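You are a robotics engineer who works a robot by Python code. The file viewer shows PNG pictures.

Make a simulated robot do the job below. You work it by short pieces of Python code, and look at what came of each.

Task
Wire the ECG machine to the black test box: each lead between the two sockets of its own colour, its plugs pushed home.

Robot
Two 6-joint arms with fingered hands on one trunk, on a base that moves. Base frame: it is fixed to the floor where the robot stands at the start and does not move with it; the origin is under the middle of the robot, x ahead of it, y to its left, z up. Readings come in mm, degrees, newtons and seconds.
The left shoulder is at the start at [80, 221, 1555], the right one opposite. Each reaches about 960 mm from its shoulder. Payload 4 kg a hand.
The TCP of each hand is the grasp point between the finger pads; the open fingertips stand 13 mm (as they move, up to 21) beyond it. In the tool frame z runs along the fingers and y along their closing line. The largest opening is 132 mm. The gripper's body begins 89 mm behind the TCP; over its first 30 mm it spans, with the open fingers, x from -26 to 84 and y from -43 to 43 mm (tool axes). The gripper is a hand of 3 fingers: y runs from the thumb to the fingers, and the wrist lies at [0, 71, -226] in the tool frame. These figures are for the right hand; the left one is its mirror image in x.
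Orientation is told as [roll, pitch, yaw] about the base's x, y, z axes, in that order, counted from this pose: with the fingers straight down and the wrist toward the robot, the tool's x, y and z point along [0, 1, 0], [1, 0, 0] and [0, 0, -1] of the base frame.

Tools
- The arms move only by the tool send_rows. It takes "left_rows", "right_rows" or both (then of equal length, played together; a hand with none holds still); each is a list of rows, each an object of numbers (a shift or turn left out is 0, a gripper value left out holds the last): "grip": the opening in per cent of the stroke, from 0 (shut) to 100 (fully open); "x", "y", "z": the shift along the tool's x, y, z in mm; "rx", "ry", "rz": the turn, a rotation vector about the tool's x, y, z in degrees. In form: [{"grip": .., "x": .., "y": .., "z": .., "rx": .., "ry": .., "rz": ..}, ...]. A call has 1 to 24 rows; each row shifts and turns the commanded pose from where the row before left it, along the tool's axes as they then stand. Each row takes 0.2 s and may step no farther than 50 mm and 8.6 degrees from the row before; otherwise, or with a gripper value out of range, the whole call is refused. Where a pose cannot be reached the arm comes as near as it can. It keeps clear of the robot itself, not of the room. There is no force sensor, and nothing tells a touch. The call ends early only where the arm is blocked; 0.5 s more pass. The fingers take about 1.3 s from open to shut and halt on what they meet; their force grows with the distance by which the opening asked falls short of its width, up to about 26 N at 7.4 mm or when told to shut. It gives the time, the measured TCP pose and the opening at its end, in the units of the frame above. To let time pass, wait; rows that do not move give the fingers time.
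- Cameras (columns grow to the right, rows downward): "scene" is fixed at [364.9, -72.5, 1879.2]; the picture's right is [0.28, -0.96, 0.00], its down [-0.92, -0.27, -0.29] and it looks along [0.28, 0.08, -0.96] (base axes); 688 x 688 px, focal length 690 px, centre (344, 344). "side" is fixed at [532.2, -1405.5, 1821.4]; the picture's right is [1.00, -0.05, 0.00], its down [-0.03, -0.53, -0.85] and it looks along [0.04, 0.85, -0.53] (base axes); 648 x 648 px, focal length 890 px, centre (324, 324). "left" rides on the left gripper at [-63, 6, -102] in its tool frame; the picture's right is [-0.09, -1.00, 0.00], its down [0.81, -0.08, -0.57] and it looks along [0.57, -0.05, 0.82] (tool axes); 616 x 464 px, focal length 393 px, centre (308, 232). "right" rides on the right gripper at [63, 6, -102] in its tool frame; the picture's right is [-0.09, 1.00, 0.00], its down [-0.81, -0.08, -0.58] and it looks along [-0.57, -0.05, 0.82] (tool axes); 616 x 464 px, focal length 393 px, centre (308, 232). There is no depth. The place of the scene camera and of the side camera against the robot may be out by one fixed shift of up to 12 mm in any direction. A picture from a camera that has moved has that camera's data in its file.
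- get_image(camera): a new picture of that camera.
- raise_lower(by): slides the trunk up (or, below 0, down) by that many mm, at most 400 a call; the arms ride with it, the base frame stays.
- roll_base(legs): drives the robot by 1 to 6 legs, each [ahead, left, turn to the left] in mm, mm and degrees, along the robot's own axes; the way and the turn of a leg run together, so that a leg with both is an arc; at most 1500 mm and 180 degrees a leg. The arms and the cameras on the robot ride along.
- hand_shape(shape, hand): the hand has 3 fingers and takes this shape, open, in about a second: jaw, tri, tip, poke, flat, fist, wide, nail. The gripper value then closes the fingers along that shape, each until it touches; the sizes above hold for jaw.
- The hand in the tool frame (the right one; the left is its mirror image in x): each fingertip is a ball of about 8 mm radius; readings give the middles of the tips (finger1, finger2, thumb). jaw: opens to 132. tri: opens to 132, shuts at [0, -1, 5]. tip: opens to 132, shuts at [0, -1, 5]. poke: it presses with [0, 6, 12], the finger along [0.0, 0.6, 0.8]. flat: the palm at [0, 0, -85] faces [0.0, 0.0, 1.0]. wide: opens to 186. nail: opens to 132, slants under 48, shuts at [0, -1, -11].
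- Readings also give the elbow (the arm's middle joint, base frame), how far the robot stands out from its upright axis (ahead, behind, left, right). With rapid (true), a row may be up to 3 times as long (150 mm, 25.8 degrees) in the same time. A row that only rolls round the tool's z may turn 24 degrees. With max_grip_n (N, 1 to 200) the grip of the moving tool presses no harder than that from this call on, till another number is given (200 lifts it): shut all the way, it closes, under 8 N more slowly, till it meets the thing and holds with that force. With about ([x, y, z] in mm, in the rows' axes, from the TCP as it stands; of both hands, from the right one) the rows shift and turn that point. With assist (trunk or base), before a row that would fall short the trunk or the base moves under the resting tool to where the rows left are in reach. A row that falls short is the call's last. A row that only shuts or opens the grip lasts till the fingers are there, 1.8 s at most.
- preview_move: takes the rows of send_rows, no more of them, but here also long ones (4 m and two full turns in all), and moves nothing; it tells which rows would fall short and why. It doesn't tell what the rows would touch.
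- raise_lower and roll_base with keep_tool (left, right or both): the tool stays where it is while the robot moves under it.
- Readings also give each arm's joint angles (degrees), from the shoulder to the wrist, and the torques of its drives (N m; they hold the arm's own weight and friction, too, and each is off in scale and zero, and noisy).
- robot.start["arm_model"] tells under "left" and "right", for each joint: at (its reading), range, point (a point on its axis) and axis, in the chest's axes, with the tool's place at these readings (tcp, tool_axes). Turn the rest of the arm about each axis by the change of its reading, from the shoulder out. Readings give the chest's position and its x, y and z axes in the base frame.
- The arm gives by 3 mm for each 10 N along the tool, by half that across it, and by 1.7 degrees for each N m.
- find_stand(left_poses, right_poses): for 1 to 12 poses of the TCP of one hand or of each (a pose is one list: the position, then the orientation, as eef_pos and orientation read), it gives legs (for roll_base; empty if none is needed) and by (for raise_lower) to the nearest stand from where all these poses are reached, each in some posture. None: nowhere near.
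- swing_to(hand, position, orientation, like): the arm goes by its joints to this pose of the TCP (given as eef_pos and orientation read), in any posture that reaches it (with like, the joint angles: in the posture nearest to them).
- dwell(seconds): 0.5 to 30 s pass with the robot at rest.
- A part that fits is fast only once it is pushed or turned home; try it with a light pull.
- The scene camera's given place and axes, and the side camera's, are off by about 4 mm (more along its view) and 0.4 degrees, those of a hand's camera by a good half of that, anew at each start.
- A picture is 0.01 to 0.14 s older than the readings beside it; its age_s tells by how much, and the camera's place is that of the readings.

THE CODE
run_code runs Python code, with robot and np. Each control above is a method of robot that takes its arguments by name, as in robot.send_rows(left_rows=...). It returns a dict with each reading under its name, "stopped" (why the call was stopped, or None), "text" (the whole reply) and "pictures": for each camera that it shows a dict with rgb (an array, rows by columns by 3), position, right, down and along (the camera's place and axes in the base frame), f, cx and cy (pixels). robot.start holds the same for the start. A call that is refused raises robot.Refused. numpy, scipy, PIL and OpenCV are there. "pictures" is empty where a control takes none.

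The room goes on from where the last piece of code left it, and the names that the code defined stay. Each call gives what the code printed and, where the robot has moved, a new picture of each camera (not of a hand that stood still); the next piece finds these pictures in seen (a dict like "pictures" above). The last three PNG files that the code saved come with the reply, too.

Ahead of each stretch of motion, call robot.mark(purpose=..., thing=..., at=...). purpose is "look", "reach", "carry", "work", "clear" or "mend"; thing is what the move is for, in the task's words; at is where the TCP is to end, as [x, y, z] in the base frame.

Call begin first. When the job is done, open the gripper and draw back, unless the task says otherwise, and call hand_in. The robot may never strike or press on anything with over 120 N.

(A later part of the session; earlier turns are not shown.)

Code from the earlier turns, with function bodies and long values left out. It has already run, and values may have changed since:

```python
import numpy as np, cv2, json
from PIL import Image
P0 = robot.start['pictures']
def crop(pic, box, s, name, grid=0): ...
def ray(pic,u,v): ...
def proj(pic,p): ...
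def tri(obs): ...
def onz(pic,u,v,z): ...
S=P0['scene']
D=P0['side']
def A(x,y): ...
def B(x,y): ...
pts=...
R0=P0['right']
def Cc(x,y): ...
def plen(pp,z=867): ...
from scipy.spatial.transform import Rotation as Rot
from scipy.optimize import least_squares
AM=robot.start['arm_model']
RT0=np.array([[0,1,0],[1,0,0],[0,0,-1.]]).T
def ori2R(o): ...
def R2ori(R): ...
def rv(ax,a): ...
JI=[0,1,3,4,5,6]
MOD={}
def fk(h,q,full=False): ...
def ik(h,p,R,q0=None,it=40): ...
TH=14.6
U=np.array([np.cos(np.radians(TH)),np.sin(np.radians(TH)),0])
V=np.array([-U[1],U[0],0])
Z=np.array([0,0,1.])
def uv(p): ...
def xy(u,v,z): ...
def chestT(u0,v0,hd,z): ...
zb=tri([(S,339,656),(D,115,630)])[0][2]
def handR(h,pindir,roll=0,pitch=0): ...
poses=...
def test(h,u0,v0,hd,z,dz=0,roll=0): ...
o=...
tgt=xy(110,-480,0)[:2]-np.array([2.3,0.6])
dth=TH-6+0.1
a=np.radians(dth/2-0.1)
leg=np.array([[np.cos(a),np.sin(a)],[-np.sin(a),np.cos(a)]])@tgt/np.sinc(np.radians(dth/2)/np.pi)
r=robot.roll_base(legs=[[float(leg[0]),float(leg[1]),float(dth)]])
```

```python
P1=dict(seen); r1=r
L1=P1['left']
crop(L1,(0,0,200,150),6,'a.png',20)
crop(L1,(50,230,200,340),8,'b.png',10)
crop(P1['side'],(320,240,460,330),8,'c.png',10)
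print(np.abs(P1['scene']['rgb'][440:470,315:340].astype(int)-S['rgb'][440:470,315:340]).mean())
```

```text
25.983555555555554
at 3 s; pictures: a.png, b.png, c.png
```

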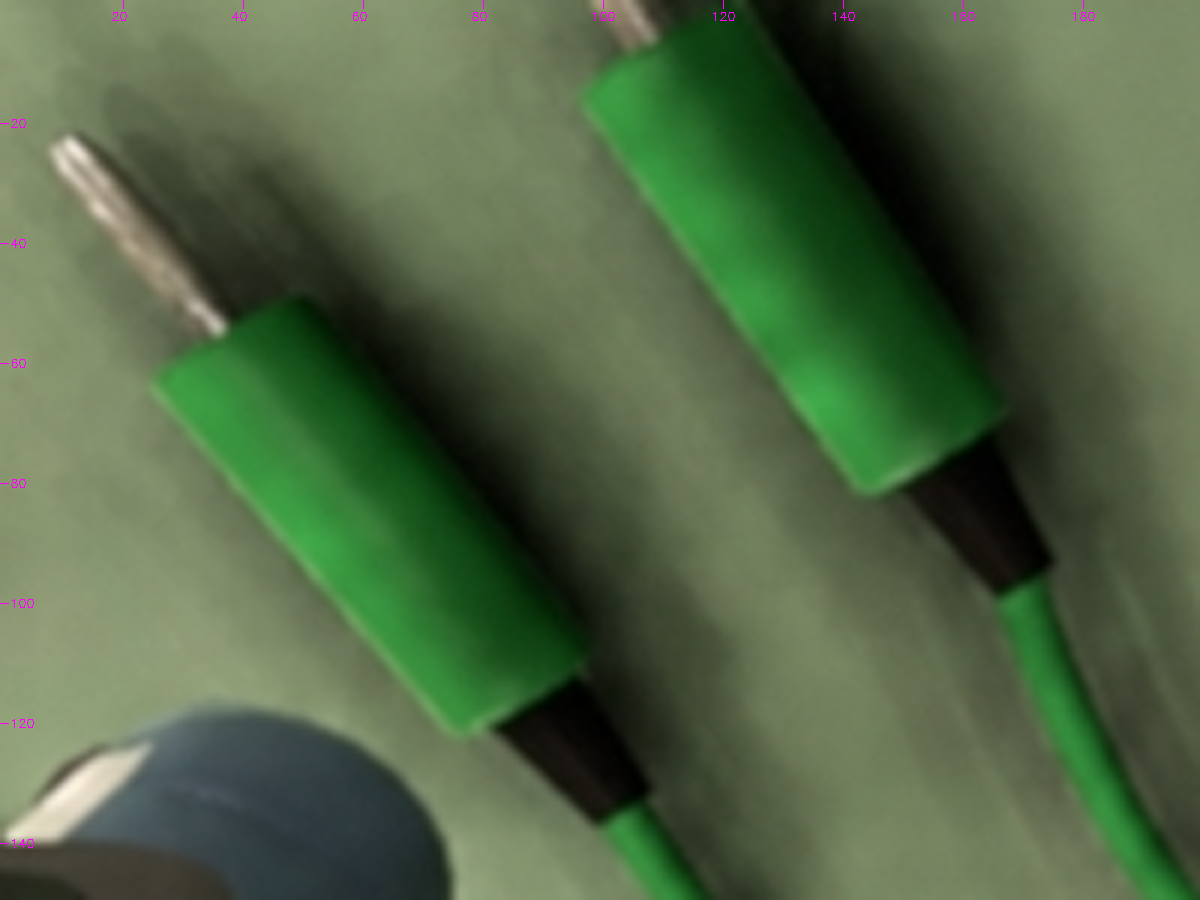

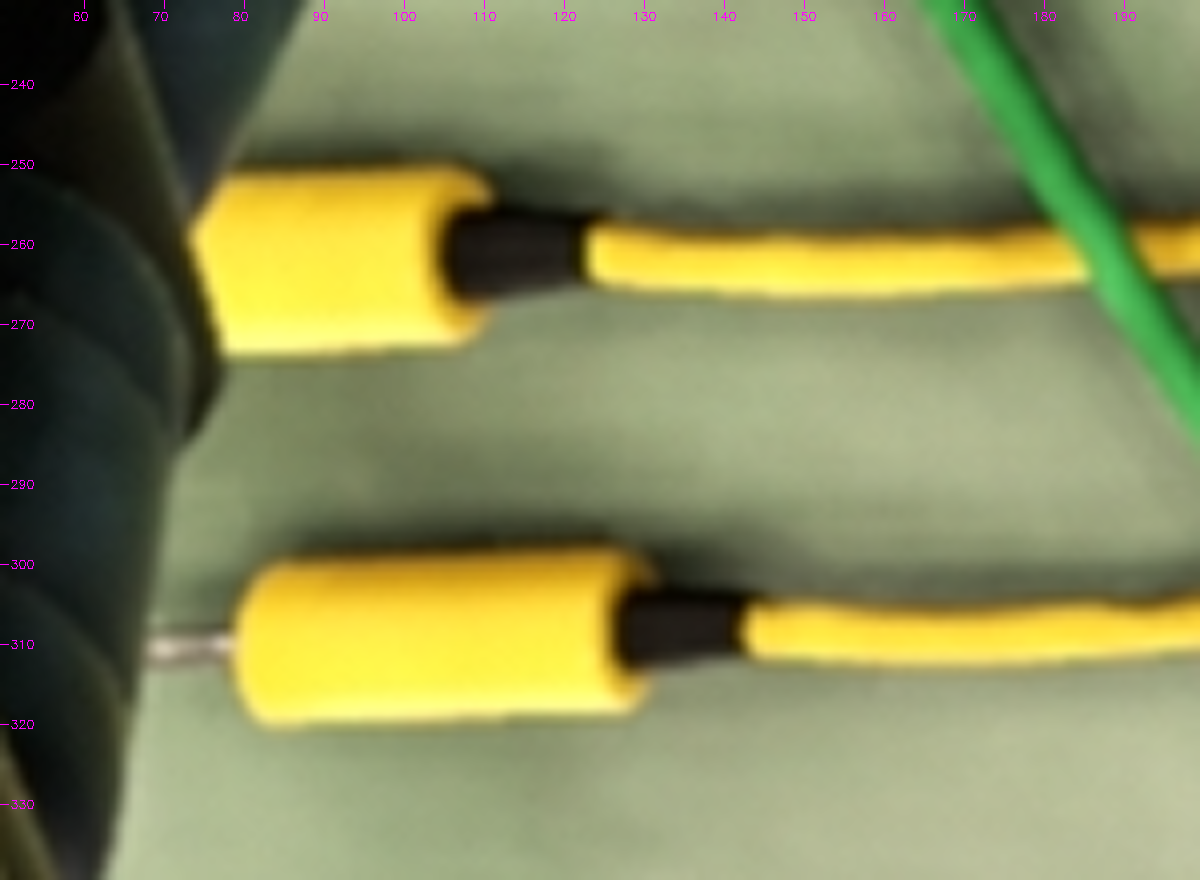

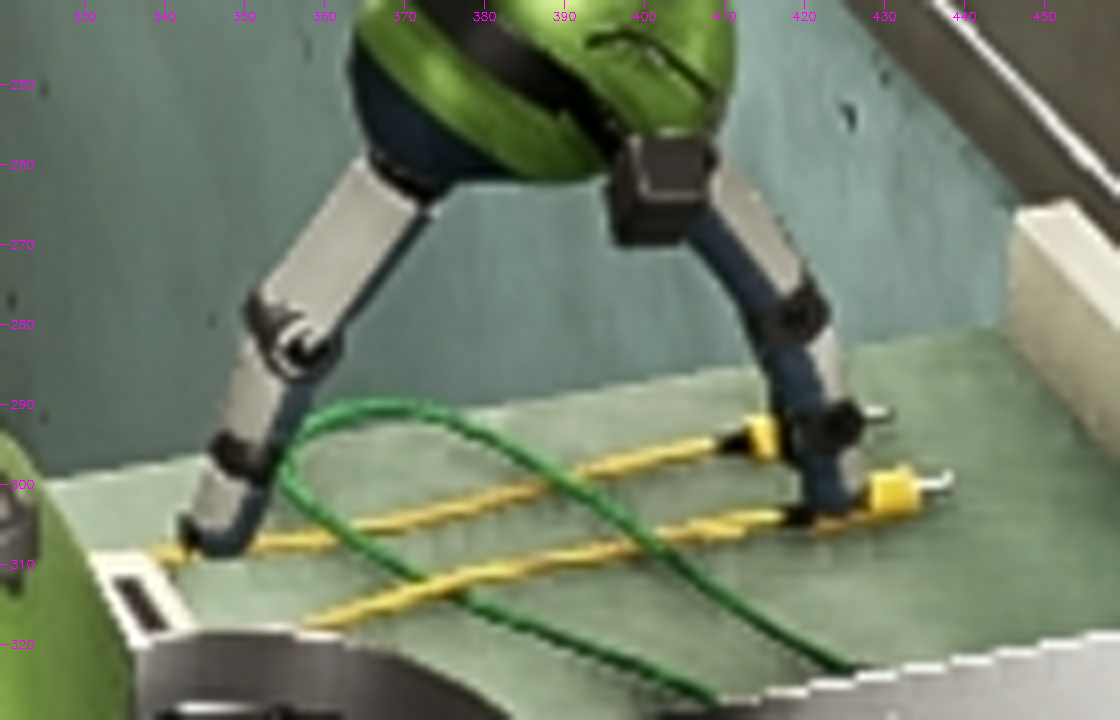

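```python
crop(L1,(160,220,350,370),6,'a.png',20)
def La(x,y): return (x/6-0.5,y/6-0.5)
def Lb(x,y): return (50+x/8-0.5,230+y/8-0.5)
D1=P1['side'];S1=P1['scene']
def Dc(x,y): return (320+x/8-0.5,240+y/8-0.5)
crop(S,(235,190,375,270),9,'b.png',10)
crop(S1,(295,290,345,340),16,'c.png',10)
def toolpt(r,h,p): return np.array(r[h+'_eef_pos'])+ori2R(r[h+'_orientation'])@np.array(p)
for h,rr,PP in [('left',r1,P1),('left',robot.start,P0),('right',robot.start,P0)]:
    for i in range(3):
        w=toolpt(rr,h,rr[h+'_fingertips'][i]); print(h,i,w,'scene',proj(PP['scene'],w),'side',proj(PP['side'],w),'own',proj(PP[h],w))
```

```text
left 0 [803.1  55.7 937.8] scene [343.7 232.4] side [425.4 304.8] own [ 55.1 147.5]
left 1 [799.   79.4 937.3] scene [327.7 230.9] side [421.5 298.9] own [ 77.9 216.5]
left 2 [653.9  44.6 939. ] scene [322. 325.] side [348.7 309.4] own [538.1 222.3]
left 0 [643.3 386.7 938.6] scene [ 97.2 269.9] side [332.5 230.3] own [ 49.4 144.8]
left 1 [642.8 410.8 938.1] scene [ 81.9 266.1] side [331.7 225.8] own [ 73.1 214.9]
left 2 [494.1 398.2 939.8] scene [ 49.2 361.6] side [265.7 229.1] own [539.  221.1]
right 0 [ 642.9 -386.7  937.9] scene [618.6 415.5] side [362.8 459. ] own [562.5 146.3]
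right 1 [ 643.4 -410.9  938.2] scene [636.2 419.9] side [364.6 469.6] own [543.8 217.2]
right 2 [ 494.3 -398.5  939. ] scene [608.7 524.6] side [263.6 467.1] own [ 80. 222.]
at 3 s; pictures: a.png, b.png, c.png
```

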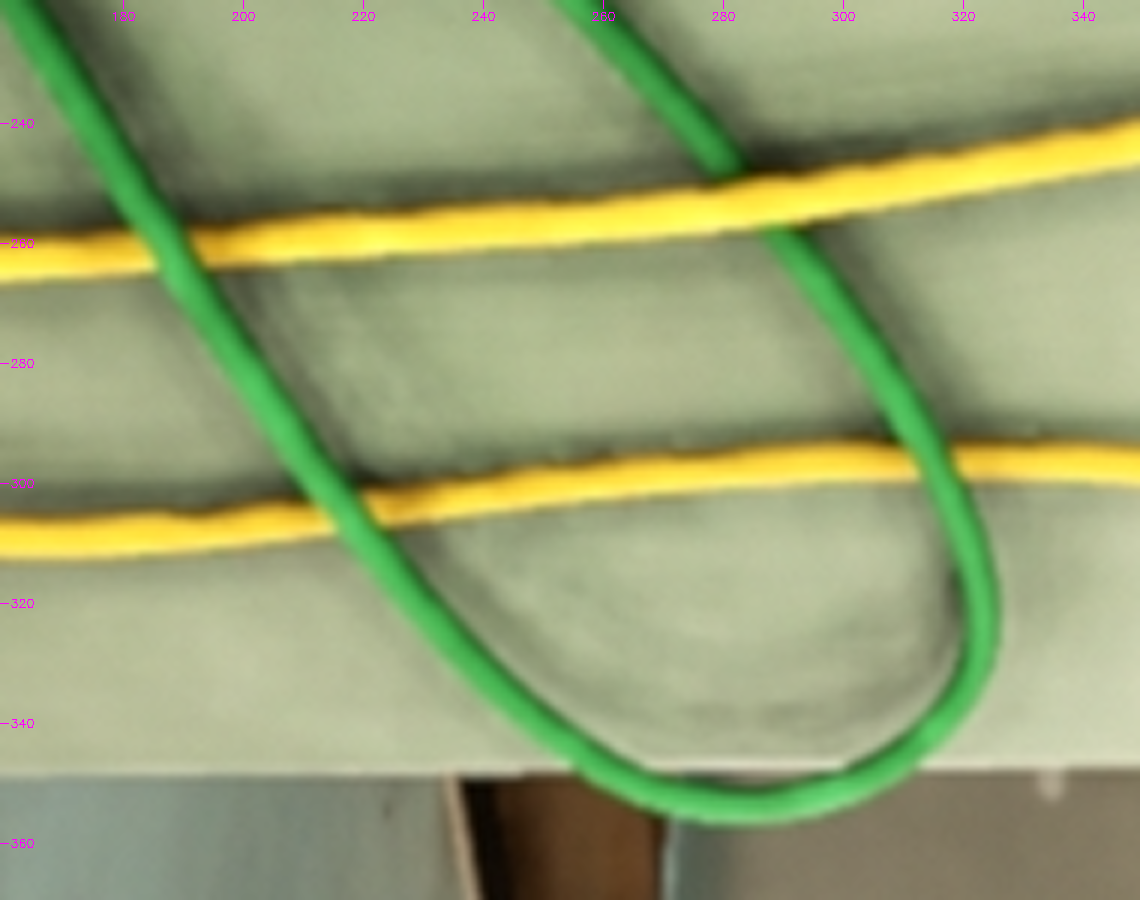

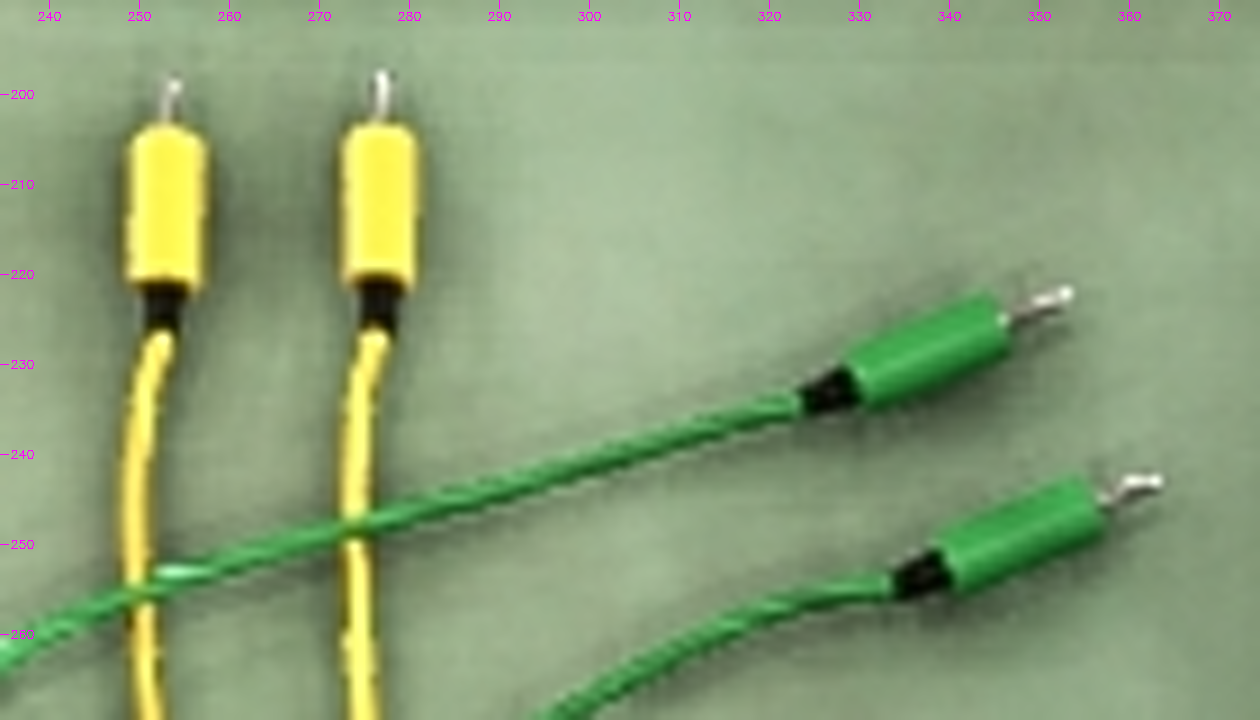

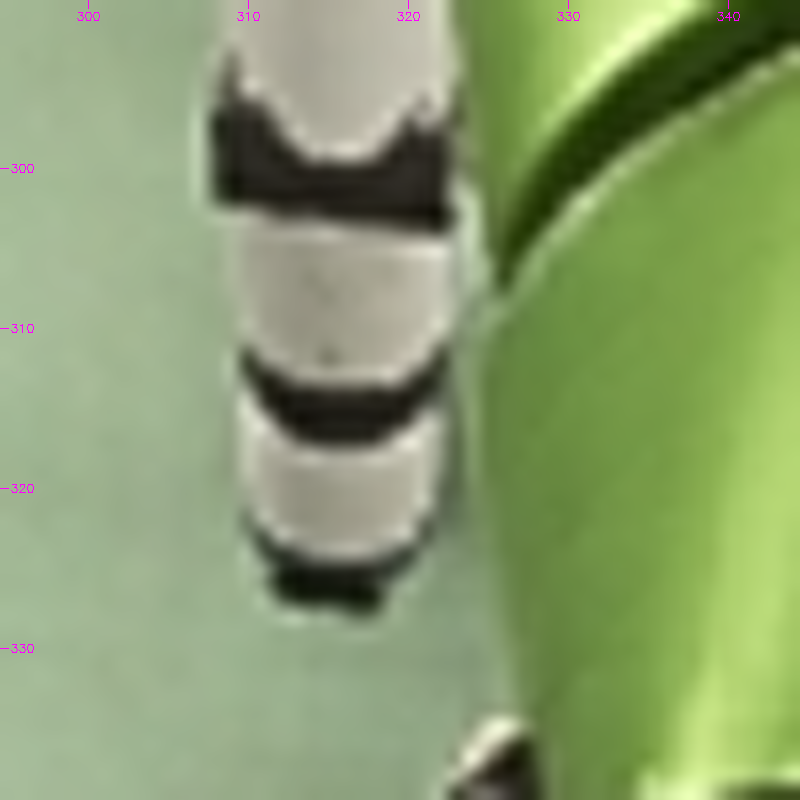

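```python
def adj(pic,dt,dr):
    # dt, dr in the camera's own axes (right, down, along)
    M=np.array([pic['right'],pic['down'],pic['along']]).T
    M=Rot.from_matrix(M).as_matrix()
    M2=M@Rot.from_rotvec(np.radians(dr)).as_matrix()
    q=dict(pic);q['position']=np.array(pic['position'])+M@dt;q['right'],q['down'],q['along']=M2.T
    return q
def Sb(x,y): return (235+x/9-0.5,190+y/9-0.5)
OBS={} # name -> list of (camname,pic,u,v,sigma)
def add(n,c,pic,uvp,s=1.0): OBS.setdefault(n,[]).append((c,pic,uvp[0],uvp[1],s))
for k,(a,b) in pts.items():
    s=0.7 if k in('box G','box Y','box R','table FL','table FR') or 'tip' in k else 1.5
    add(k,'scene',S,a,s);add(k,'side',D,b,s)
add('red2 tip','right',R0,Cc(168,273));add('red2 back','right',R0,Cc(553,115),2);add('table FR','right',R0,(264,197),1.5)
add('g1 tip','scene',S,Sb(1074,292),0.7);add('g1 tip','left',L1,La(63,140))
add('g1 rel','scene',S,Sb(802,401),0.5);add('g1 rel','left',L1,La(625,812))
add('g2 rel','scene',S,Sb(893,586),0.5);add('g2 rel','left',L1,La(1026,583))
add('y1 rel','scene',S,Sb(162,333),0.5);add('y1 rel','left',L1,Lb(748,629));add('y1 rel','side',D1,Dc(718,447),0.7)
add('y2 rel','scene',S,Sb(376,332),0.5);add('y2 rel','left',L1,Lb(592,254));add('y2 rel','side',D1,Dc(783,517),0.7)
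KN=[('scene',S1,toolpt(r1,'left',r1['left_fingertips'][2]),315,320.5,1.2),('side',D1,toolpt(r1,'left',r1['left_fingertips'][2]),347,305,1),
('side',D1,toolpt(r1,'left',r1['left_fingertips'][0]),423.6,300,1),
('side',D,toolpt(robot.start,'right',robot.start['right_fingertips'][2]),262.8,462.8,1),('side',D,toolpt(robot.start,'right',robot.start['right_fingertips'][1]),362.6,463.8,1),
('scene',S,toolpt(robot.start,'left',robot.start['left_fingertips'][2]),39.3,357.3,1.5),('scene',S,toolpt(robot.start,'left',robot.start['left_fingertips'][0]),89.5,264,1.5)]
CN=['scene','side','left','right'];CAL={c:np.zeros(6) for c in CN};SH=np.zeros(3)
def cam(c,pic,cal=None,sh=None):
    cal=CAL if cal is None else cal; sh=SH if sh is None else sh
    q=adj(pic,cal[c][:3],cal[c][3:])
    if c in('scene','side'): q['position']=q['position']+sh
    return q
FLAT=['g1 tip','g1 rel','g2 rel','y1 rel','y2 rel','red1 tip','red2 tip','red1 back','red2 back','yel1 tip','yel2 tip']
def BA():
    global CAL,SH,PT
    names=list(OBS)
    x0=np.r_[np.concatenate([CAL[c] for c in CN]),SH,np.concatenate([tri([(cam(c,p),u,v) for c,p,u,v,s in OBS[n]])[0] for n in names]),871]
    def f(x):
        cal={c:x[6*i:6*i+6] for i,c in enumerate(CN)};sh=x[24:27];res=[]
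        for c in CN:
            k=1 if c in('scene','side') else 0.55
            res+=list(cal[c][:3]/(k*np.array([3,3,5])))+list(cal[c][3:]/(0.3*k))
        res+=list(sh/7)
        cache={}
        def cc(c,p):
            if id(p) not in cache: cache[id(p)]=cam(c,p,cal,sh)
            return cache[id(p)]
        for i,n in enumerate(names):
            X=x[27+3*i:30+3*i]
            for c,p,u,v,s in OBS[n]: res+=list((proj(cc(c,p),X)-[u,v])/s)
            if n in FLAT: res.append((X[2]-x[-1])/0.7)
        for c,p,X,u,v,s in KN: res+=list((proj(cc(c,p),X)-[u,v])/s)
        return np.array(res)
    o=least_squares(f,x0,loss='soft_l1',f_scale=2)
    x=o.x;CAL={c:x[6*i:6*i+6] for i,c in enumerate(CN)};SH=x[24:27]
    PT={n:x[27+3*i:30+3*i] for i,n in enumerate(names)}
    print('rms',np.sqrt(np.mean(o.fun**2)).round(2),'flat z',x[-1].round(1),'shift',SH,{c:np.round(CAL[c],2).tolist() for c in CN})
BA()
for n,p in PT.items(): print(n,uv(p))
```

```text
rms 0.35 flat z 867.5 shift [ 0.4 -6.8 -4.1] {'scene': [0.94, 0.55, 5.39, -0.16, 0.09, -0.12], 'side': [-0.15, -0.78, -2.18, -0.05, 0.08, 0.22], 'left': [0.86, -0.15, 0.95, 0.03, 0.06, -0.02], 'right': [1.14, -0.2, -4.0, 0.02, 0.0, 0.05]}
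table FL [408.8  34.4 860.2]
table FR [ 411.4 -561.9  857.5]
box top BL [ 836.3 -231.4  938.2]
box top BR [ 834.  -418.6  940.3]
box top FR [ 670.  -416.9  940.6]
box bot FR [ 670.2 -416.8  866.1]
box G [ 668.7 -268.8  900.5]
box Y [ 668.2 -324.2  900.5]
box R [ 667.6 -379.1  900.2]
ecg top FL [ 454.6 -134.5  944.2]
ecg top BR [ 622.  -421.5  947.6]
ecg bot FR [ 455.7 -421.7  865.8]
ecg R [ 453.8 -218.7  900.1]
ecg Y [ 453.7 -279.   901.4]
red1 tip [ 472.6 -469.9  867.5]
red2 tip [ 473.3 -509.6  867.4]
red1 back [ 515.1 -469.1  867.5]
red2 back [ 515.1 -508.6  867.4]
yel1 tip [872.3  -9.7 867.6]
yel2 tip [875.5 -47.2 867.6]
rail top BR [ 940.5 -551.2  903.2]
g1 tip [ 835.7 -172.   867.5]
g1 rel [ 812.8 -125.1  867.4]
g2 rel [ 777.9 -142.4  867.5]
y1 rel [822.8 -11.1 867.5]
y2 rel [824.6 -49.1 867.4]
at 3 s; pictures: none, as the robot has not moved
```

```python
from scipy.interpolate import CubicSpline, PchipInterpolator
from scipy.spatial.transform import Slerp
LAST=r1
def pose(h='left',r=None):
    r=LAST if r is None else r
    return np.array(r[h+'_eef_pos'],float),ori2R(r[h+'_orientation'])
def chest(r=None):
    r=LAST if r is None else r
    return np.array(r['chest position']),Rot.from_matrix(np.array(r['chest axes']).T).as_matrix()
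def qnow(h='left'): return np.array(LAST[h+'_joint angles'])[JI]
def path(wps,h='left',step=35,ang=7.5,start=None,ease=True,nmin=1):
    # smooth path through way points (p,R); returns list of poses, one per row
    W=[pose(h) if start is None else start]+list(wps)
    seg=[max(np.linalg.norm(W[i+1][0]-W[i][0])/step,np.degrees(Rot.from_matrix(W[i][1].T@W[i+1][1]).magnitude())/ang,1e-3) for i in range(len(W)-1)]
    t=np.r_[0,np.cumsum(seg)]
    Pp=np.array([uv(w[0]) for w in W])
    fp=PchipInterpolator(t,Pp) if len(W)>2 else (lambda s: Pp[0]+np.outer(np.atleast_1d(s)/t[-1],Pp[1]-Pp[0]))
    fr=Slerp(t,Rot.from_matrix([w[1] for w in W]))
    ss=np.linspace(0,t[-1],400);pp=fp(ss);rr=fr(ss)
    c=np.maximum(np.linalg.norm(np.diff(pp,axis=0),axis=1)/step,np.degrees((rr[:-1].inv()*rr[1:]).magnitude())/ang)
    c=np.r_[0,np.cumsum(c+1e-9)]
    n=max(int(np.ceil(c[-1]-1e-3)),nmin)
    w=np.ones(n)
    if ease and n>=3:
        w=np.ones(n+1);w[0]=w[-1]=0.5
    k=np.cumsum(w)/w.sum()*c[-1]
    s=np.clip(np.interp(k,c,ss),0,t[-1])
    return [(xy(*p),R) for p,R in zip(fp(s),fr(s).as_matrix())]
def torows(ps,h='left',start=None,grips=None):
    p,R=pose(h) if start is None else start;rows=[]
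    for i,(p2,R2) in enumerate(ps):
        d=R.T@(p2-p);w=np.degrees(Rot.from_matrix(R.T@R2).as_rotvec())
        row=dict(x=d[0],y=d[1],z=d[2],rx=w[0],ry=w[1],rz=w[2]);row={k:round(float(v),3) for k,v in row.items()}
        if grips is not None and grips[i] is not None: row['grip']=float(grips[i])
        rows.append(row);p,R=p2,R2
    return rows
def check(ps,h='left',dz=0,verbose=False,q=None):
    c,Rc=chest();c=c+dz*Z;q=qnow(h) if q is None else q;worst=999;mx=0;emax=0
    for p,R in ps:
        q2,e,m=ik(h,Rc.T@(p-c),Rc.T@R,q);mx=max(mx,np.abs(q2-q).max());q=q2;worst=min(worst,m);emax=max(emax,e)
        if verbose: print(uv(p),q,round(e,1),round(m,1))
    print('check: rows',len(ps),'margin %.1f'%worst,'max joint step %.1f'%mx,'err %.1f'%emax,'end q',q)
    return worst,emax,q
CMD={}
def run(ps,h='left',start=None,grips=None,**kw):
    global LAST
    rows=torows(ps,h,start,grips)
    for i in range(0,len(rows),24):
        LAST=robot.send_rows(**{h+'_rows':rows[i:i+24]},**kw)
        if LAST['stopped']: print('STOPPED',LAST['stopped']);break
    CMD[h]=ps[-1]
    rep(h);return LAST
def rep(h='left'):
    p,R=pose(h)
    s=''
    if h in CMD: s='err %s rot %s'%(np.round(uv(p)-uv(CMD[h][0]),2).tolist(),np.round(np.degrees(Rot.from_matrix(CMD[h][1].T@R).as_rotvec()),2).tolist())
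    print('t',LAST['t'],'uv',uv(p),'ori',LAST[h+'_orientation'],'gap',LAST[h+'_finger_gap'],s,'\n  q',LAST[h+'_joint angles'],'tq',LAST[h+'_joint torques'],'tips',LAST[h+'_fingertips'],'chest z',LAST['chest position'][2])
THUMB=np.array([-0.2,-75.2,3.4])
Rpush=ori2R([0,0,TH])@Rot.from_euler('x',-25,degrees=True).as_matrix()
print(uv(Rpush[:,2]))
def thumbat(u,v,z,R=Rpush): return (xy(u,v,z)-R@THUMB,R)
p0,R0_=pose()
Rm=Slerp([0,1],Rot.from_matrix([R0_,Rpush]))(0.45).as_matrix()
ps=path([thumbat(646,-175,980,Rm),thumbat(647,-324,972)])
w=check(ps,verbose=True)
print(robot.preview_move(left_rows=torows(ps))['text'])
w=check(path([thumbat(647,-324,918),thumbat(701,-324,918)],start=ps[-1]),q=w[2])
```

```text
[ 0.4 -0.  -0.9]
[ 718.9 -137.3  956.1] [  17.1   34.4   48.1  -11.8 -118.7  -18.9] 0.0 -3.7
[ 719.  -155.4  982.1] [  15.8   29.    62.2   -9.8 -123.6  -17.3] 0.0 -8.6
[ 719.  -181.6  998.4] [  13.6   24.4   72.8   -6.8 -125.   -13.3] 0.0 -10.0
[ 718.5 -213.1 1002.3] [  10.4   21.3   78.3   -4.  -124.3   -8.3] 0.0 -9.3
[ 717.4 -244.7 1004.7] [   7.    18.8   82.4   -1.6 -123.    -3.3] 0.0 -8.0
[ 716.1 -276.3 1006.2] [   3.4   16.8   85.5    0.3 -121.2    1.8] 0.0 -6.2
[ 714.5 -308.  1006.8] [  -0.4   15.2   87.6    1.8 -119.1    6.7] 0.0 -4.1
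[ 713.7 -323.8 1006.9] [  -2.4   14.6   88.4    2.3 -117.9    9.2] 0.0 -2.9
check: rows 8 margin -10.0 max joint step 14.1 err 0.0 end q [  -2.4   14.6   88.4    2.3 -117.9    9.2]
left hand would fall short: row 1, 2, 3, 4, 5, 6, 7, 8 (row 1: joint 5 at its end (1 is at the shoulder); short by 16.0 mm and 2.0 degrees; no clear posture reaches the last pose from here; it does with the base -71.0 mm ahead and 71.0 to the left; it does with the tool turned by [12.0, -8.0, 4.0] degrees about the base axes; with assist the robot looks for a place from which the rows are in reach)
left fingertips at the last pose, as now bent (base frame): [[842.0, -129.0, 1035.0], [836.0, -105.0, 1035.0], [708.0, -151.0, 973.0]]
check: rows 5 margin -0.7 max joint step 6.7 err 0.0 end q [  -1.5   23.6   66.3    1.9 -104.8    7.7]
at 3 s; pictures: scene, side
```

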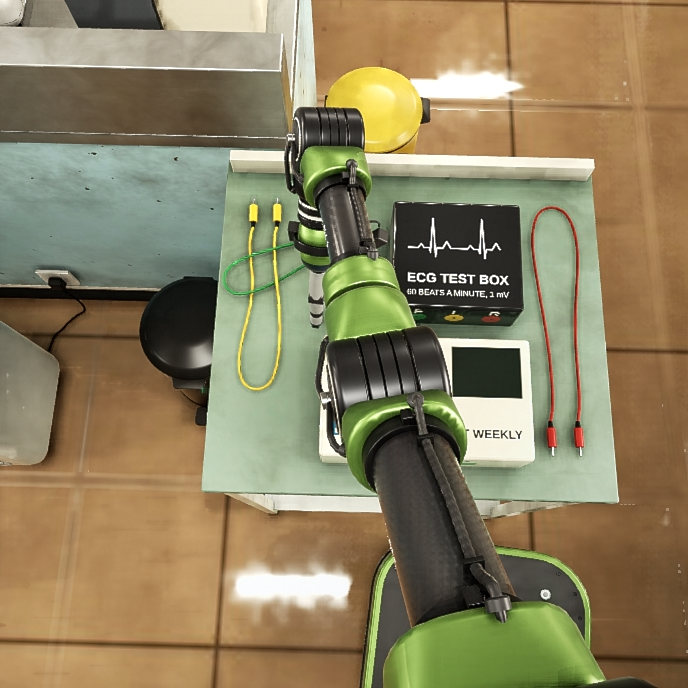

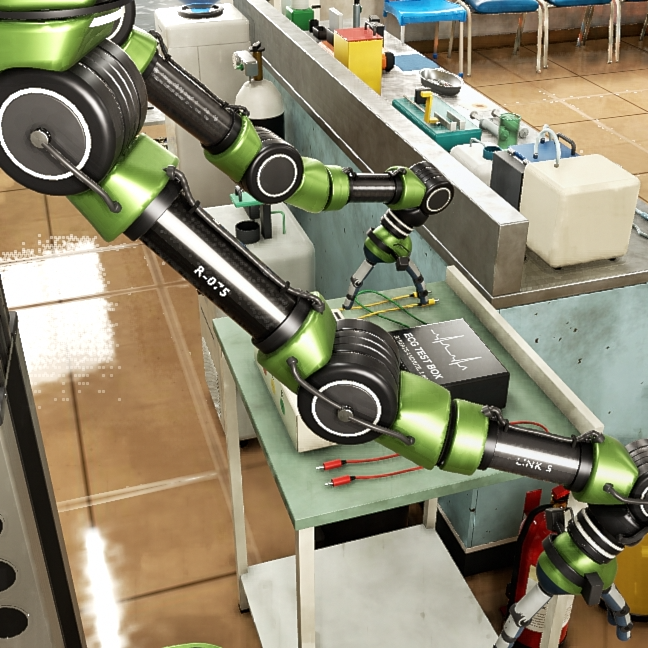

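```python
def Rp(pitch,yaw=TH): return ori2R([0,0,yaw])@Rot.from_euler('x',-pitch,degrees=True).as_matrix()
Rpush=Rp(37)
ps=path([thumbat(646,-126,946,Rp(16,10)),thumbat(648,-165,968,Rp(35,12)),thumbat(649,-240,968,Rp(38,13)),thumbat(650,-324,962,Rpush)])
w=check(ps,verbose=True)
pv=robot.preview_move(left_rows=torows(ps))['text'];print(pv)
if w[0]>-1.5 and 'short' not in pv.split('\n')[0].replace('no row',''):
    robot.mark(purpose='reach',thing='black test box',at=list(ps[-1][0]))
    run(ps)
```

```text
[ 718.7 -129.5  947.6] [  18.    34.    47.7  -11.8 -116.4  -19.7] 0.0 -1.4
[ 718.  -130.3  959.2] [  18.9   27.3   61.7  -10.1 -117.1  -20.3] 0.0 -2.1
[ 716.9 -132.   972.4] [  19.7   21.8   72.6   -7.9 -116.1  -20.3] 0.0 -1.1
[ 713.4 -140.5  991.3] [  19.8   16.5   83.4   -5.5 -115.   -19.2] 0.0 -0.0
[ 709.1 -156.2 1009. ] [  19.    11.3   92.6   -2.9 -112.7  -17. ] 0.0 2.3
[ 707.1 -179.9 1015. ] [  16.6    7.4   97.7   -1.1 -109.3  -13.3] 0.0 5.7
[ 706.4 -211.9 1016.5] [  12.3    5.8   99.6   -0.6 -108.5   -8.5] 0.0 6.5
[ 706.2 -244.  1017. ] [   7.8    4.8  100.6   -0.2 -107.5   -3.5] 0.0 7.5
[ 706.5 -276.  1015.6] [   3.2    5.1  100.1   -0.  -107.7    1.8] 0.0 7.3
[ 707.4 -307.9 1012.2] [  -1.3    5.8   98.8    0.3 -107.4    7. ] 0.0 7.6
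[ 708.  -323.8 1010. ] [  -3.5    6.3   97.8    0.4 -107.1    9.5] 0.0 7.9
check: rows 11 margin -2.1 max joint step 14.0 err 0.0 end q [  -3.5    6.3   97.8    0.4 -107.1    9.5]
left hand would fall short: row 1, 2, 3, 4, 5, 6, 7, 8, 9, 10 (row 1: joint 5 at its end (1 is at the shoulder); short by 6.0 mm and 3.0 degrees; another posture of the arm reaches the last pose; with assist the robot looks for a place from which the rows are in reach)
left fingertips at the last pose, as now bent (base frame): [[830.0, -132.0, 1052.0], [824.0, -109.0, 1052.0], [711.0, -150.0, 963.0]]
at 3 s; pictures: scene, side
```

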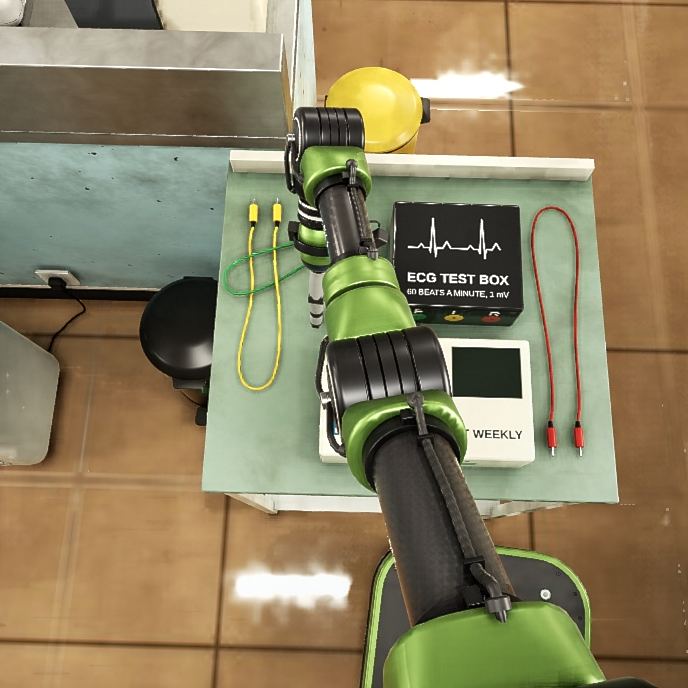

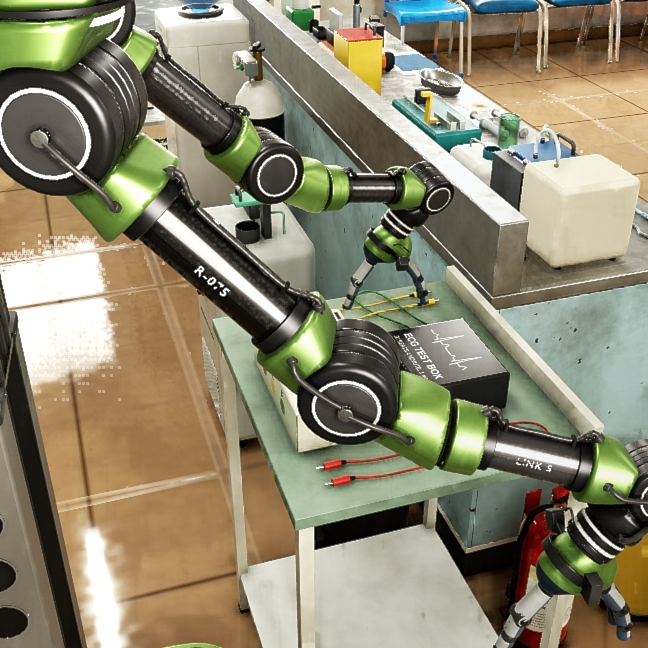

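```python
p0,R0_=pose()
Rpush=Rp(38)
ps=path([(p0+xy(2,0,0),Rp(15,10)),thumbat(654,-135,930,Rp(32,11)),thumbat(650,-175,962,Rp(41,12)),thumbat(650,-240,966,Rp(40,13)),thumbat(650,-324,961,Rpush)])
w=check(ps,verbose=True)
print([uv(p+R@THUMB).round().tolist() for p,R in ps])
pv=robot.preview_move(left_rows=torows(ps));print(pv['text'],[k for k in pv])
if 'would fall short' not in pv['text']:
    robot.mark(purpose='reach',thing='black test box',at=list(ps[-1][0]))
    run(ps)
```

```text
[ 719.8 -129.4  942.4] [  18.    34.6   45.7  -11.7 -115.1  -19.4] 0.0 -0.1
[ 720.7 -129.4  942.4] [  18.9   28.3   57.2   -9.7 -113.6  -19.6] 0.0 1.4
[ 720.7 -129.6  943.3] [  19.9   22.9   66.1   -7.6 -110.5  -19.7] 0.0 4.5
[ 719.1 -132.4  954.1] [  20.6   17.5   75.6   -5.4 -108.   -19.7] 0.0 7.0
[ 716.2 -137.9  970.7] [  21.1   12.4   84.6   -3.1 -105.4  -19.4] 0.0 9.6
[ 709.6 -153.3  995.8] [  20.2    7.9   93.7   -1.2 -105.   -17.6] 0.0 10.0
[ 704.5 -178.5 1014. ] [  17.5    3.9  100.5    0.1 -103.4  -14.1] 0.0 11.6
[ 704.9 -210.8 1016.3] [  12.8    3.5  101.5   -0.  -104.5   -8.9] 0.0 10.5
[ 705.4 -243.2 1016.9] [   8.     3.5  101.7   -0.1 -105.3   -3.7] 0.0 9.7
[ 706.1 -275.6 1015.7] [   3.3    4.1  101.    -0.1 -105.9    1.7] 0.0 9.1
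[ 706.8 -307.8 1012.3] [  -1.3    5.    99.5    0.1 -106.1    7. ] 0.0 8.9
[ 707.2 -323.8 1010. ] [  -3.6    5.6   98.5    0.2 -106.1    9.6] 0.0 8.9
check: rows 12 margin -0.1 max joint step 11.4 err 0.0 end q [  -3.6    5.6   98.5    0.2 -106.1    9.6]
[[645.0, -122.0, 934.0], [648.0, -123.0, 926.0], [650.0, -124.0, 918.0], [652.0, -128.0, 920.0], [654.0, -134.0, 929.0], [651.0, -150.0, 948.0], [650.0, -176.0, 962.0], [650.0, -209.0, 965.0], [650.0, -242.0, 966.0], [650.0, -275.0, 966.0], [650.0, -308.0, 963.0], [650.0, -324.0, 961.0]]
every row is in reach
left fingertips at the last pose, as now bent (base frame): [[828.0, -132.0, 1053.0], [822.0, -109.0, 1053.0], [711.0, -150.0, 962.0]] ['stopped', 'text', 'every row is in reach', 'left fingertips at the last pose, as now bent (base frame)', 'pictures']
t 6.2 uv [ 703.6 -324.  1010.9] ori [0.3, -37.8, 14.5] gap 131.8 err [-3.52, -0.23, 0.92] rot [0.2, 0.24, 0.08] 
  q [-3.5, 4.5, 0.0, 100.1, 0.2, -106.6, 9.5] tq [-1.38, 11.75, -0.73, 5.77, 0.03, -0.03, 0.03] tips [[-11.5, 74.0, 4.6], [12.6, 73.5, 5.1], [-0.2, -75.2, 3.4]] chest z 1554.3
at 6 s; pictures: scene, left, side
```

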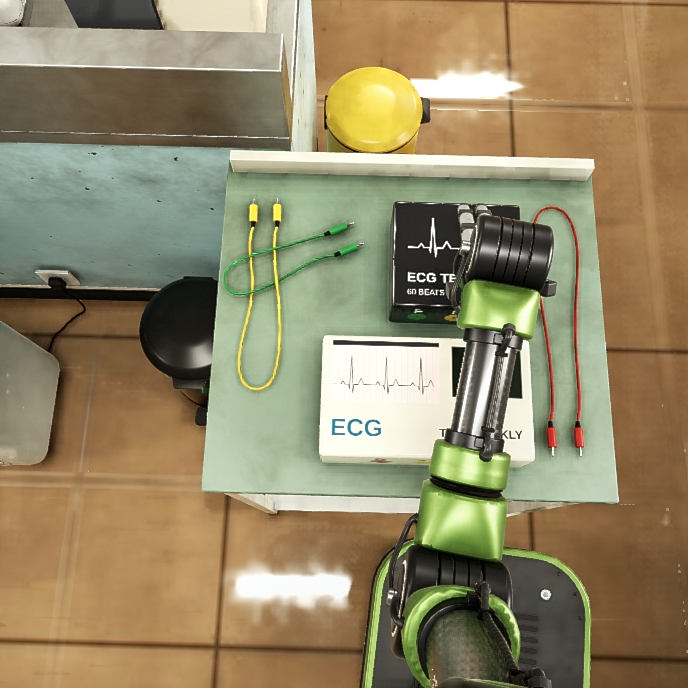

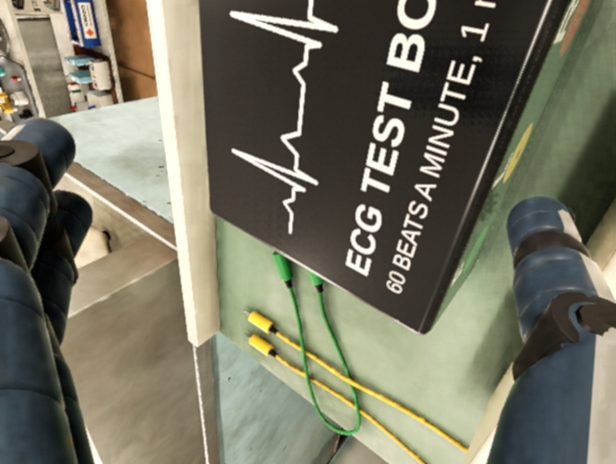

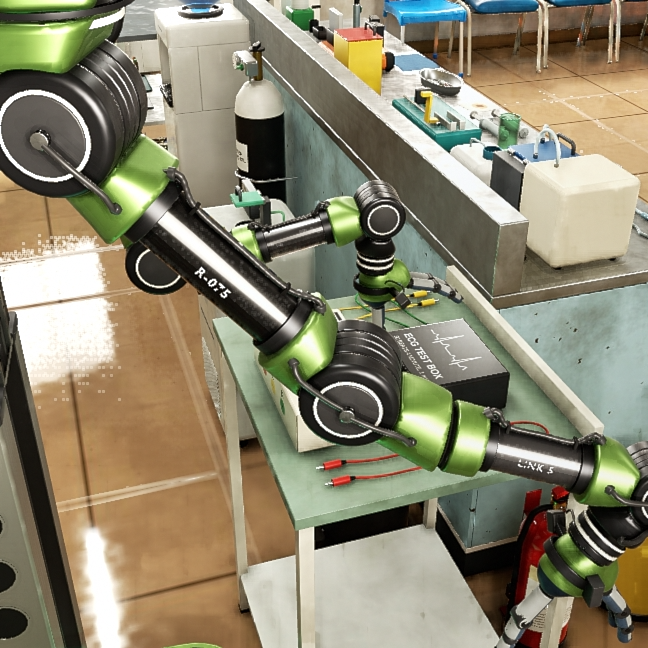

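```python
P2=dict(seen);r2=LAST
def overlay(pic,lines=(),pts_=(),s=2,box=None,name='a.png'):
    H,W=pic['rgb'].shape[:2]
    x0,y0,x1,y1=box if box else (0,0,W,H)
    c=cv2.resize(pic['rgb'][y0:y1,x0:x1],None,fx=s,fy=s,interpolation=cv2.INTER_CUBIC).copy()
    def f(p):
        q=proj(pic,p);return (int(round(((q[0]-x0+0.5)*s-0.5)*16)),int(round(((q[1]-y0+0.5)*s-0.5)*16)))
    for l in lines:
        for a,b in zip(l[:-1],l[1:]):
            if (a-pic['position'])@pic['along']>10 and (b-pic['position'])@pic['along']>10:
                cv2.line(c,f(a),f(b),(255,0,255),1,cv2.LINE_AA,4)
    for p in pts_: cv2.circle(c,f(p),3*16,(0,255,255),1,cv2.LINE_AA,4)
    Image.fromarray(c).save(name)
def rect(u0,u1,v0,v1,z): return [xy(u0,v0,z),xy(u1,v0,z),xy(u1,v1,z),xy(u0,v1,z),xy(u0,v0,z)]
overlay(cam('left',P2['left']),[rect(668.5,836,-231,-418,940),rect(454,622,-134,-422,946),[xy(668.5,-231,940),xy(668.5,-231,865)]],[PT[k] for k in ['box G','box Y','box R','g1 rel','g2 rel','y1 rel','y2 rel']]+[toolpt(LAST,'left',THUMB)])
print(uv(toolpt(LAST,'left',THUMB)))
```

```text
[ 646.3 -324.1  962.1]
at 6 s; pictures: a.png
```

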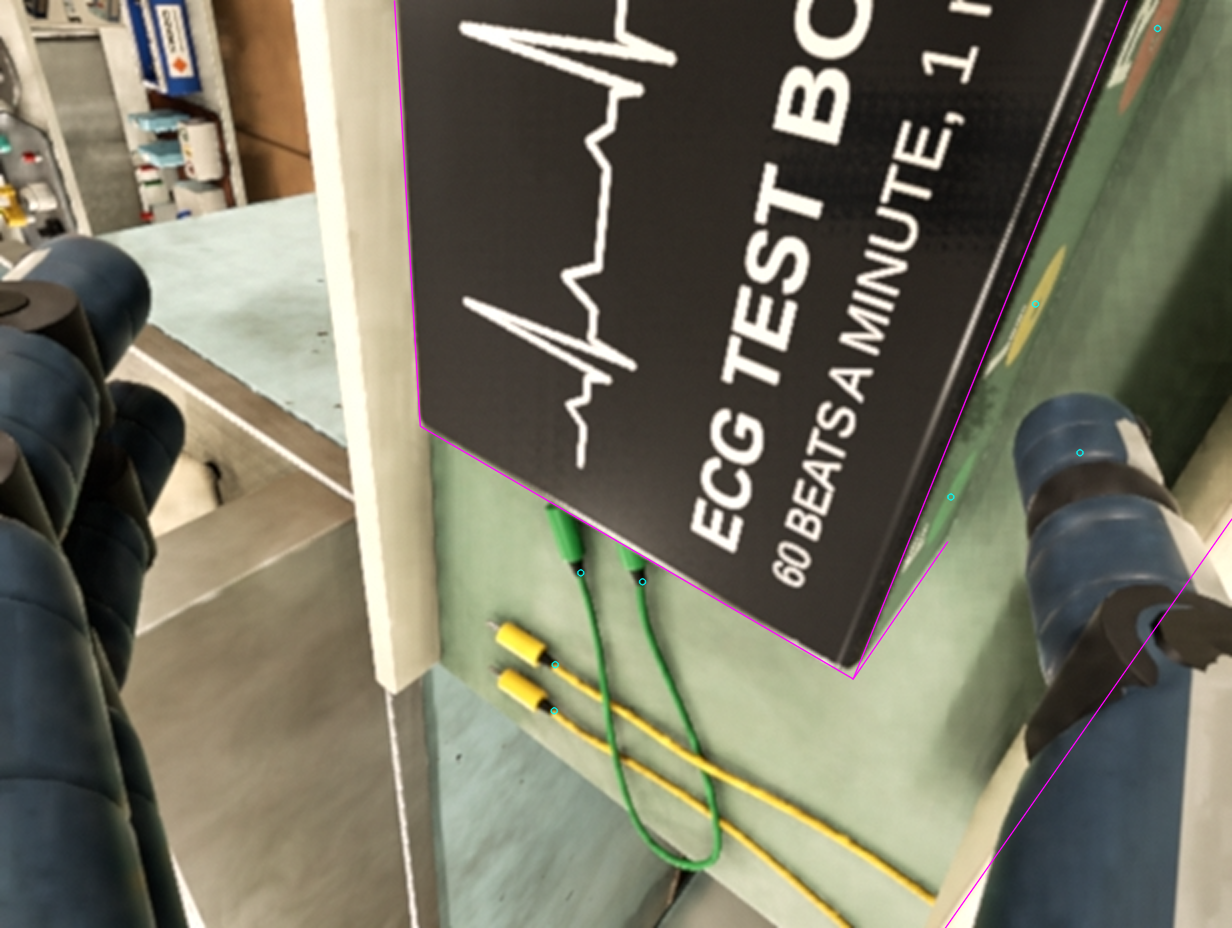

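```python
ps=path([thumbat(654,-324,935),thumbat(656,-324,923)],step=20)
ps+=path([thumbat(669,-324,923)],start=ps[-1],step=5,ease=False)
check(ps)
robot.mark(purpose='work',thing='black test box',at=list(ps[-1][0]))
run(ps)
print(uv(toolpt(LAST,'left',LAST['left_fingertips'][2])))
```

```text
check: rows 7 margin 4.1 max joint step 7.6 err 0.0 end q [  -1.8   17.9   75.5    2.1 -108.3    8.1]
t 8.3 uv [ 734.9 -326.   957.9] ori [-0.1, -24.4, 14.6] gap 131.8 err [-0.85, -2.16, 0.04] rot [0.6, -0.1, -0.0] 
  q [-1.9, 17.6, 0.0, 76.1, 2.3, -109.1, 8.3] tq [0.35, 21.69, -0.82, 7.79, -0.28, 2.14, 0.08] tips [[-11.5, 74.0, 4.6], [12.6, 73.5, 5.1], [0.6, -80.2, 1.3]] chest z 1555.1
[ 662.4 -325.4  923.6]
at 8 s; pictures: scene, left, side
```

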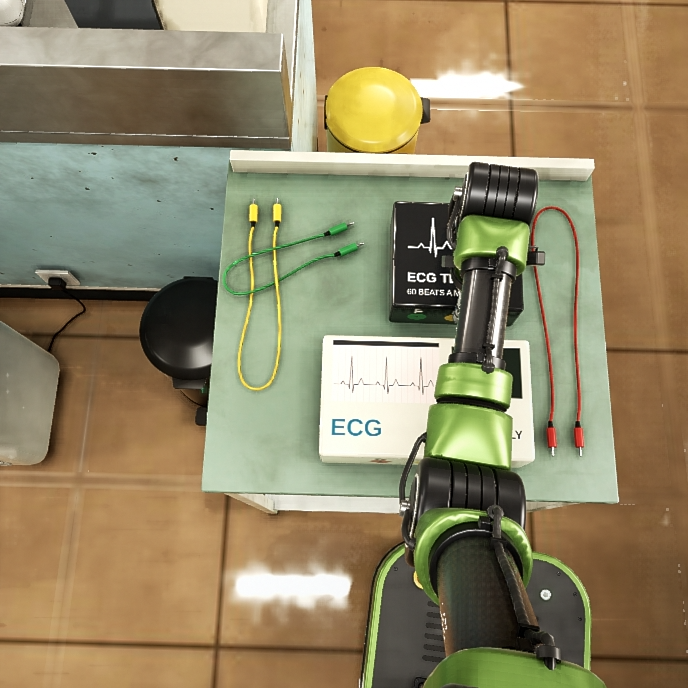

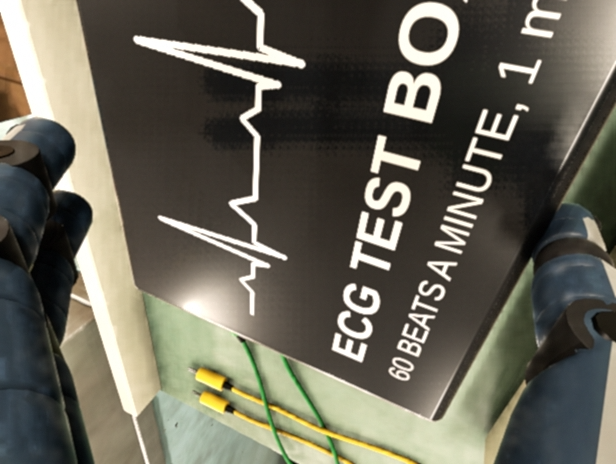

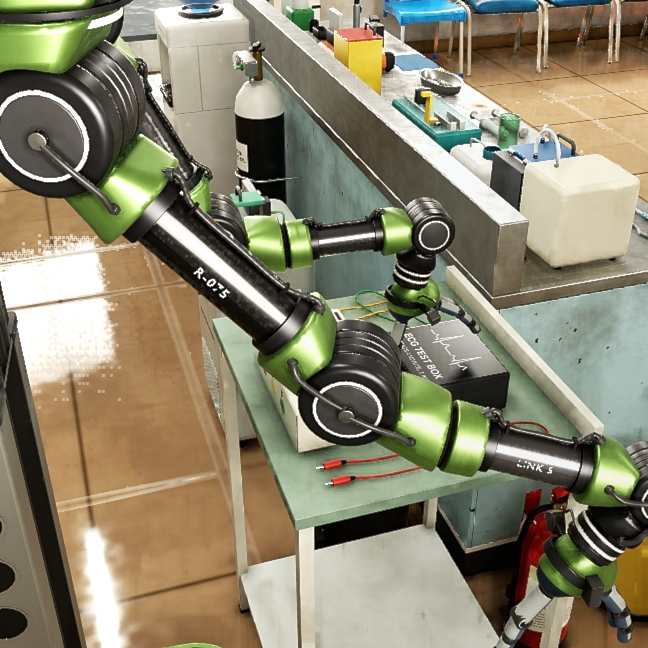

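```python
P3=dict(seen);r3=LAST
def shift(a,b,box):
    x0,y0,x1,y1=box
    ga=cv2.cvtColor(a['rgb'][y0:y1,x0:x1],cv2.COLOR_RGB2GRAY).astype(np.float32);gb=cv2.cvtColor(b['rgb'][y0:y1,x0:x1],cv2.COLOR_RGB2GRAY).astype(np.float32)
    m=6
    res=cv2.matchTemplate(gb,ga[m:-m,m:-m],cv2.TM_CCOEFF_NORMED);_,mv,_,(x,y)=cv2.minMaxLoc(res)
    Wm=np.array([[1,0,x-m],[0,1,y-m]],np.float32)
    cc,Wm=cv2.findTransformECC(ga,gb,Wm,cv2.MOTION_TRANSLATION,(3,100,1e-6),None,3)
    return np.round(Wm[:,2],2).tolist(),round(cc,3)
print('box',shift(S,P3['scene'],(398,210,448,300)),'ecg',shift(S,P3['scene'],(325,410,400,445)),'plugs',shift(S,P3['scene'],(240,190,290,235)))
overlay(cam('left',P3['left']),[rect(668.5,836,-231,-418,940),rect(454,622,-134,-422,946),[xy(668.5,-231,940),xy(668.5,-231,865)]],[PT[k] for k in ['box G','box Y','box R','g1 rel','g2 rel','y1 rel','y2 rel']]+[toolpt(LAST,'left',LAST['left_fingertips'][2])])
```

```text
box ([-0.019999999552965164, -0.0], 0.99) ecg ([0.0, 0.009999999776482582], 0.998) plugs ([-0.05000000074505806, 0.009999999776482582], 0.996)
at 8 s; pictures: a.png
```

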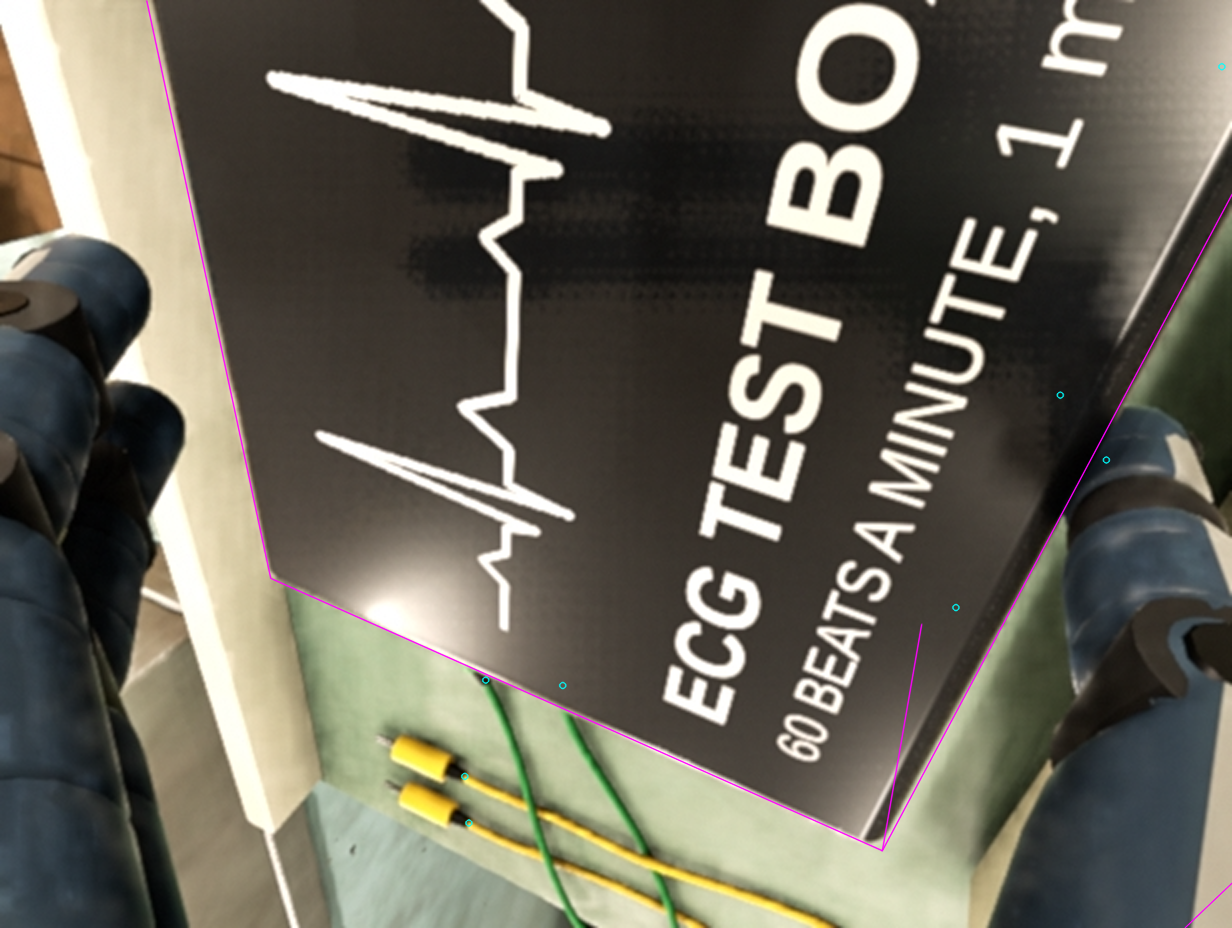

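```python
st=CMD['left']
ps=path([(st[0]+xy(8,0,0),st[1])],start=st,step=4,ease=False)
robot.mark(purpose='work',thing='black test box',at=list(ps[-1][0]))
run(ps,start=st)
print(uv(toolpt(LAST,'left',LAST['left_fingertips'][2])))
g=robot.get_image(camera='scene')['pictures']['scene']
print('box',shift(S,g,(398,210,448,300)))
```

```text
t 9.4 uv [ 740.4 -326.9  956.3] ori [-0.1, -23.5, 14.7] gap 131.8 err [-3.31, -3.09, -1.56] rot [1.5, -0.06, -0.09] 
  q [-1.9, 19.1, 0.0, 73.8, 2.4, -109.1, 8.2] tq [-0.17, 25.6, -0.5, 9.56, -0.43, 3.97, 0.07] tips [[-11.5, 74.0, 4.6], [12.6, 73.5, 5.1], [-0.1, -78.1, 3.1]] chest z 1554.3
[ 670.  -327.1  922.3]
box ([0.019999999552965164, -5.570000171661377], 0.969)
at 10 s; pictures: scene, left, side
```

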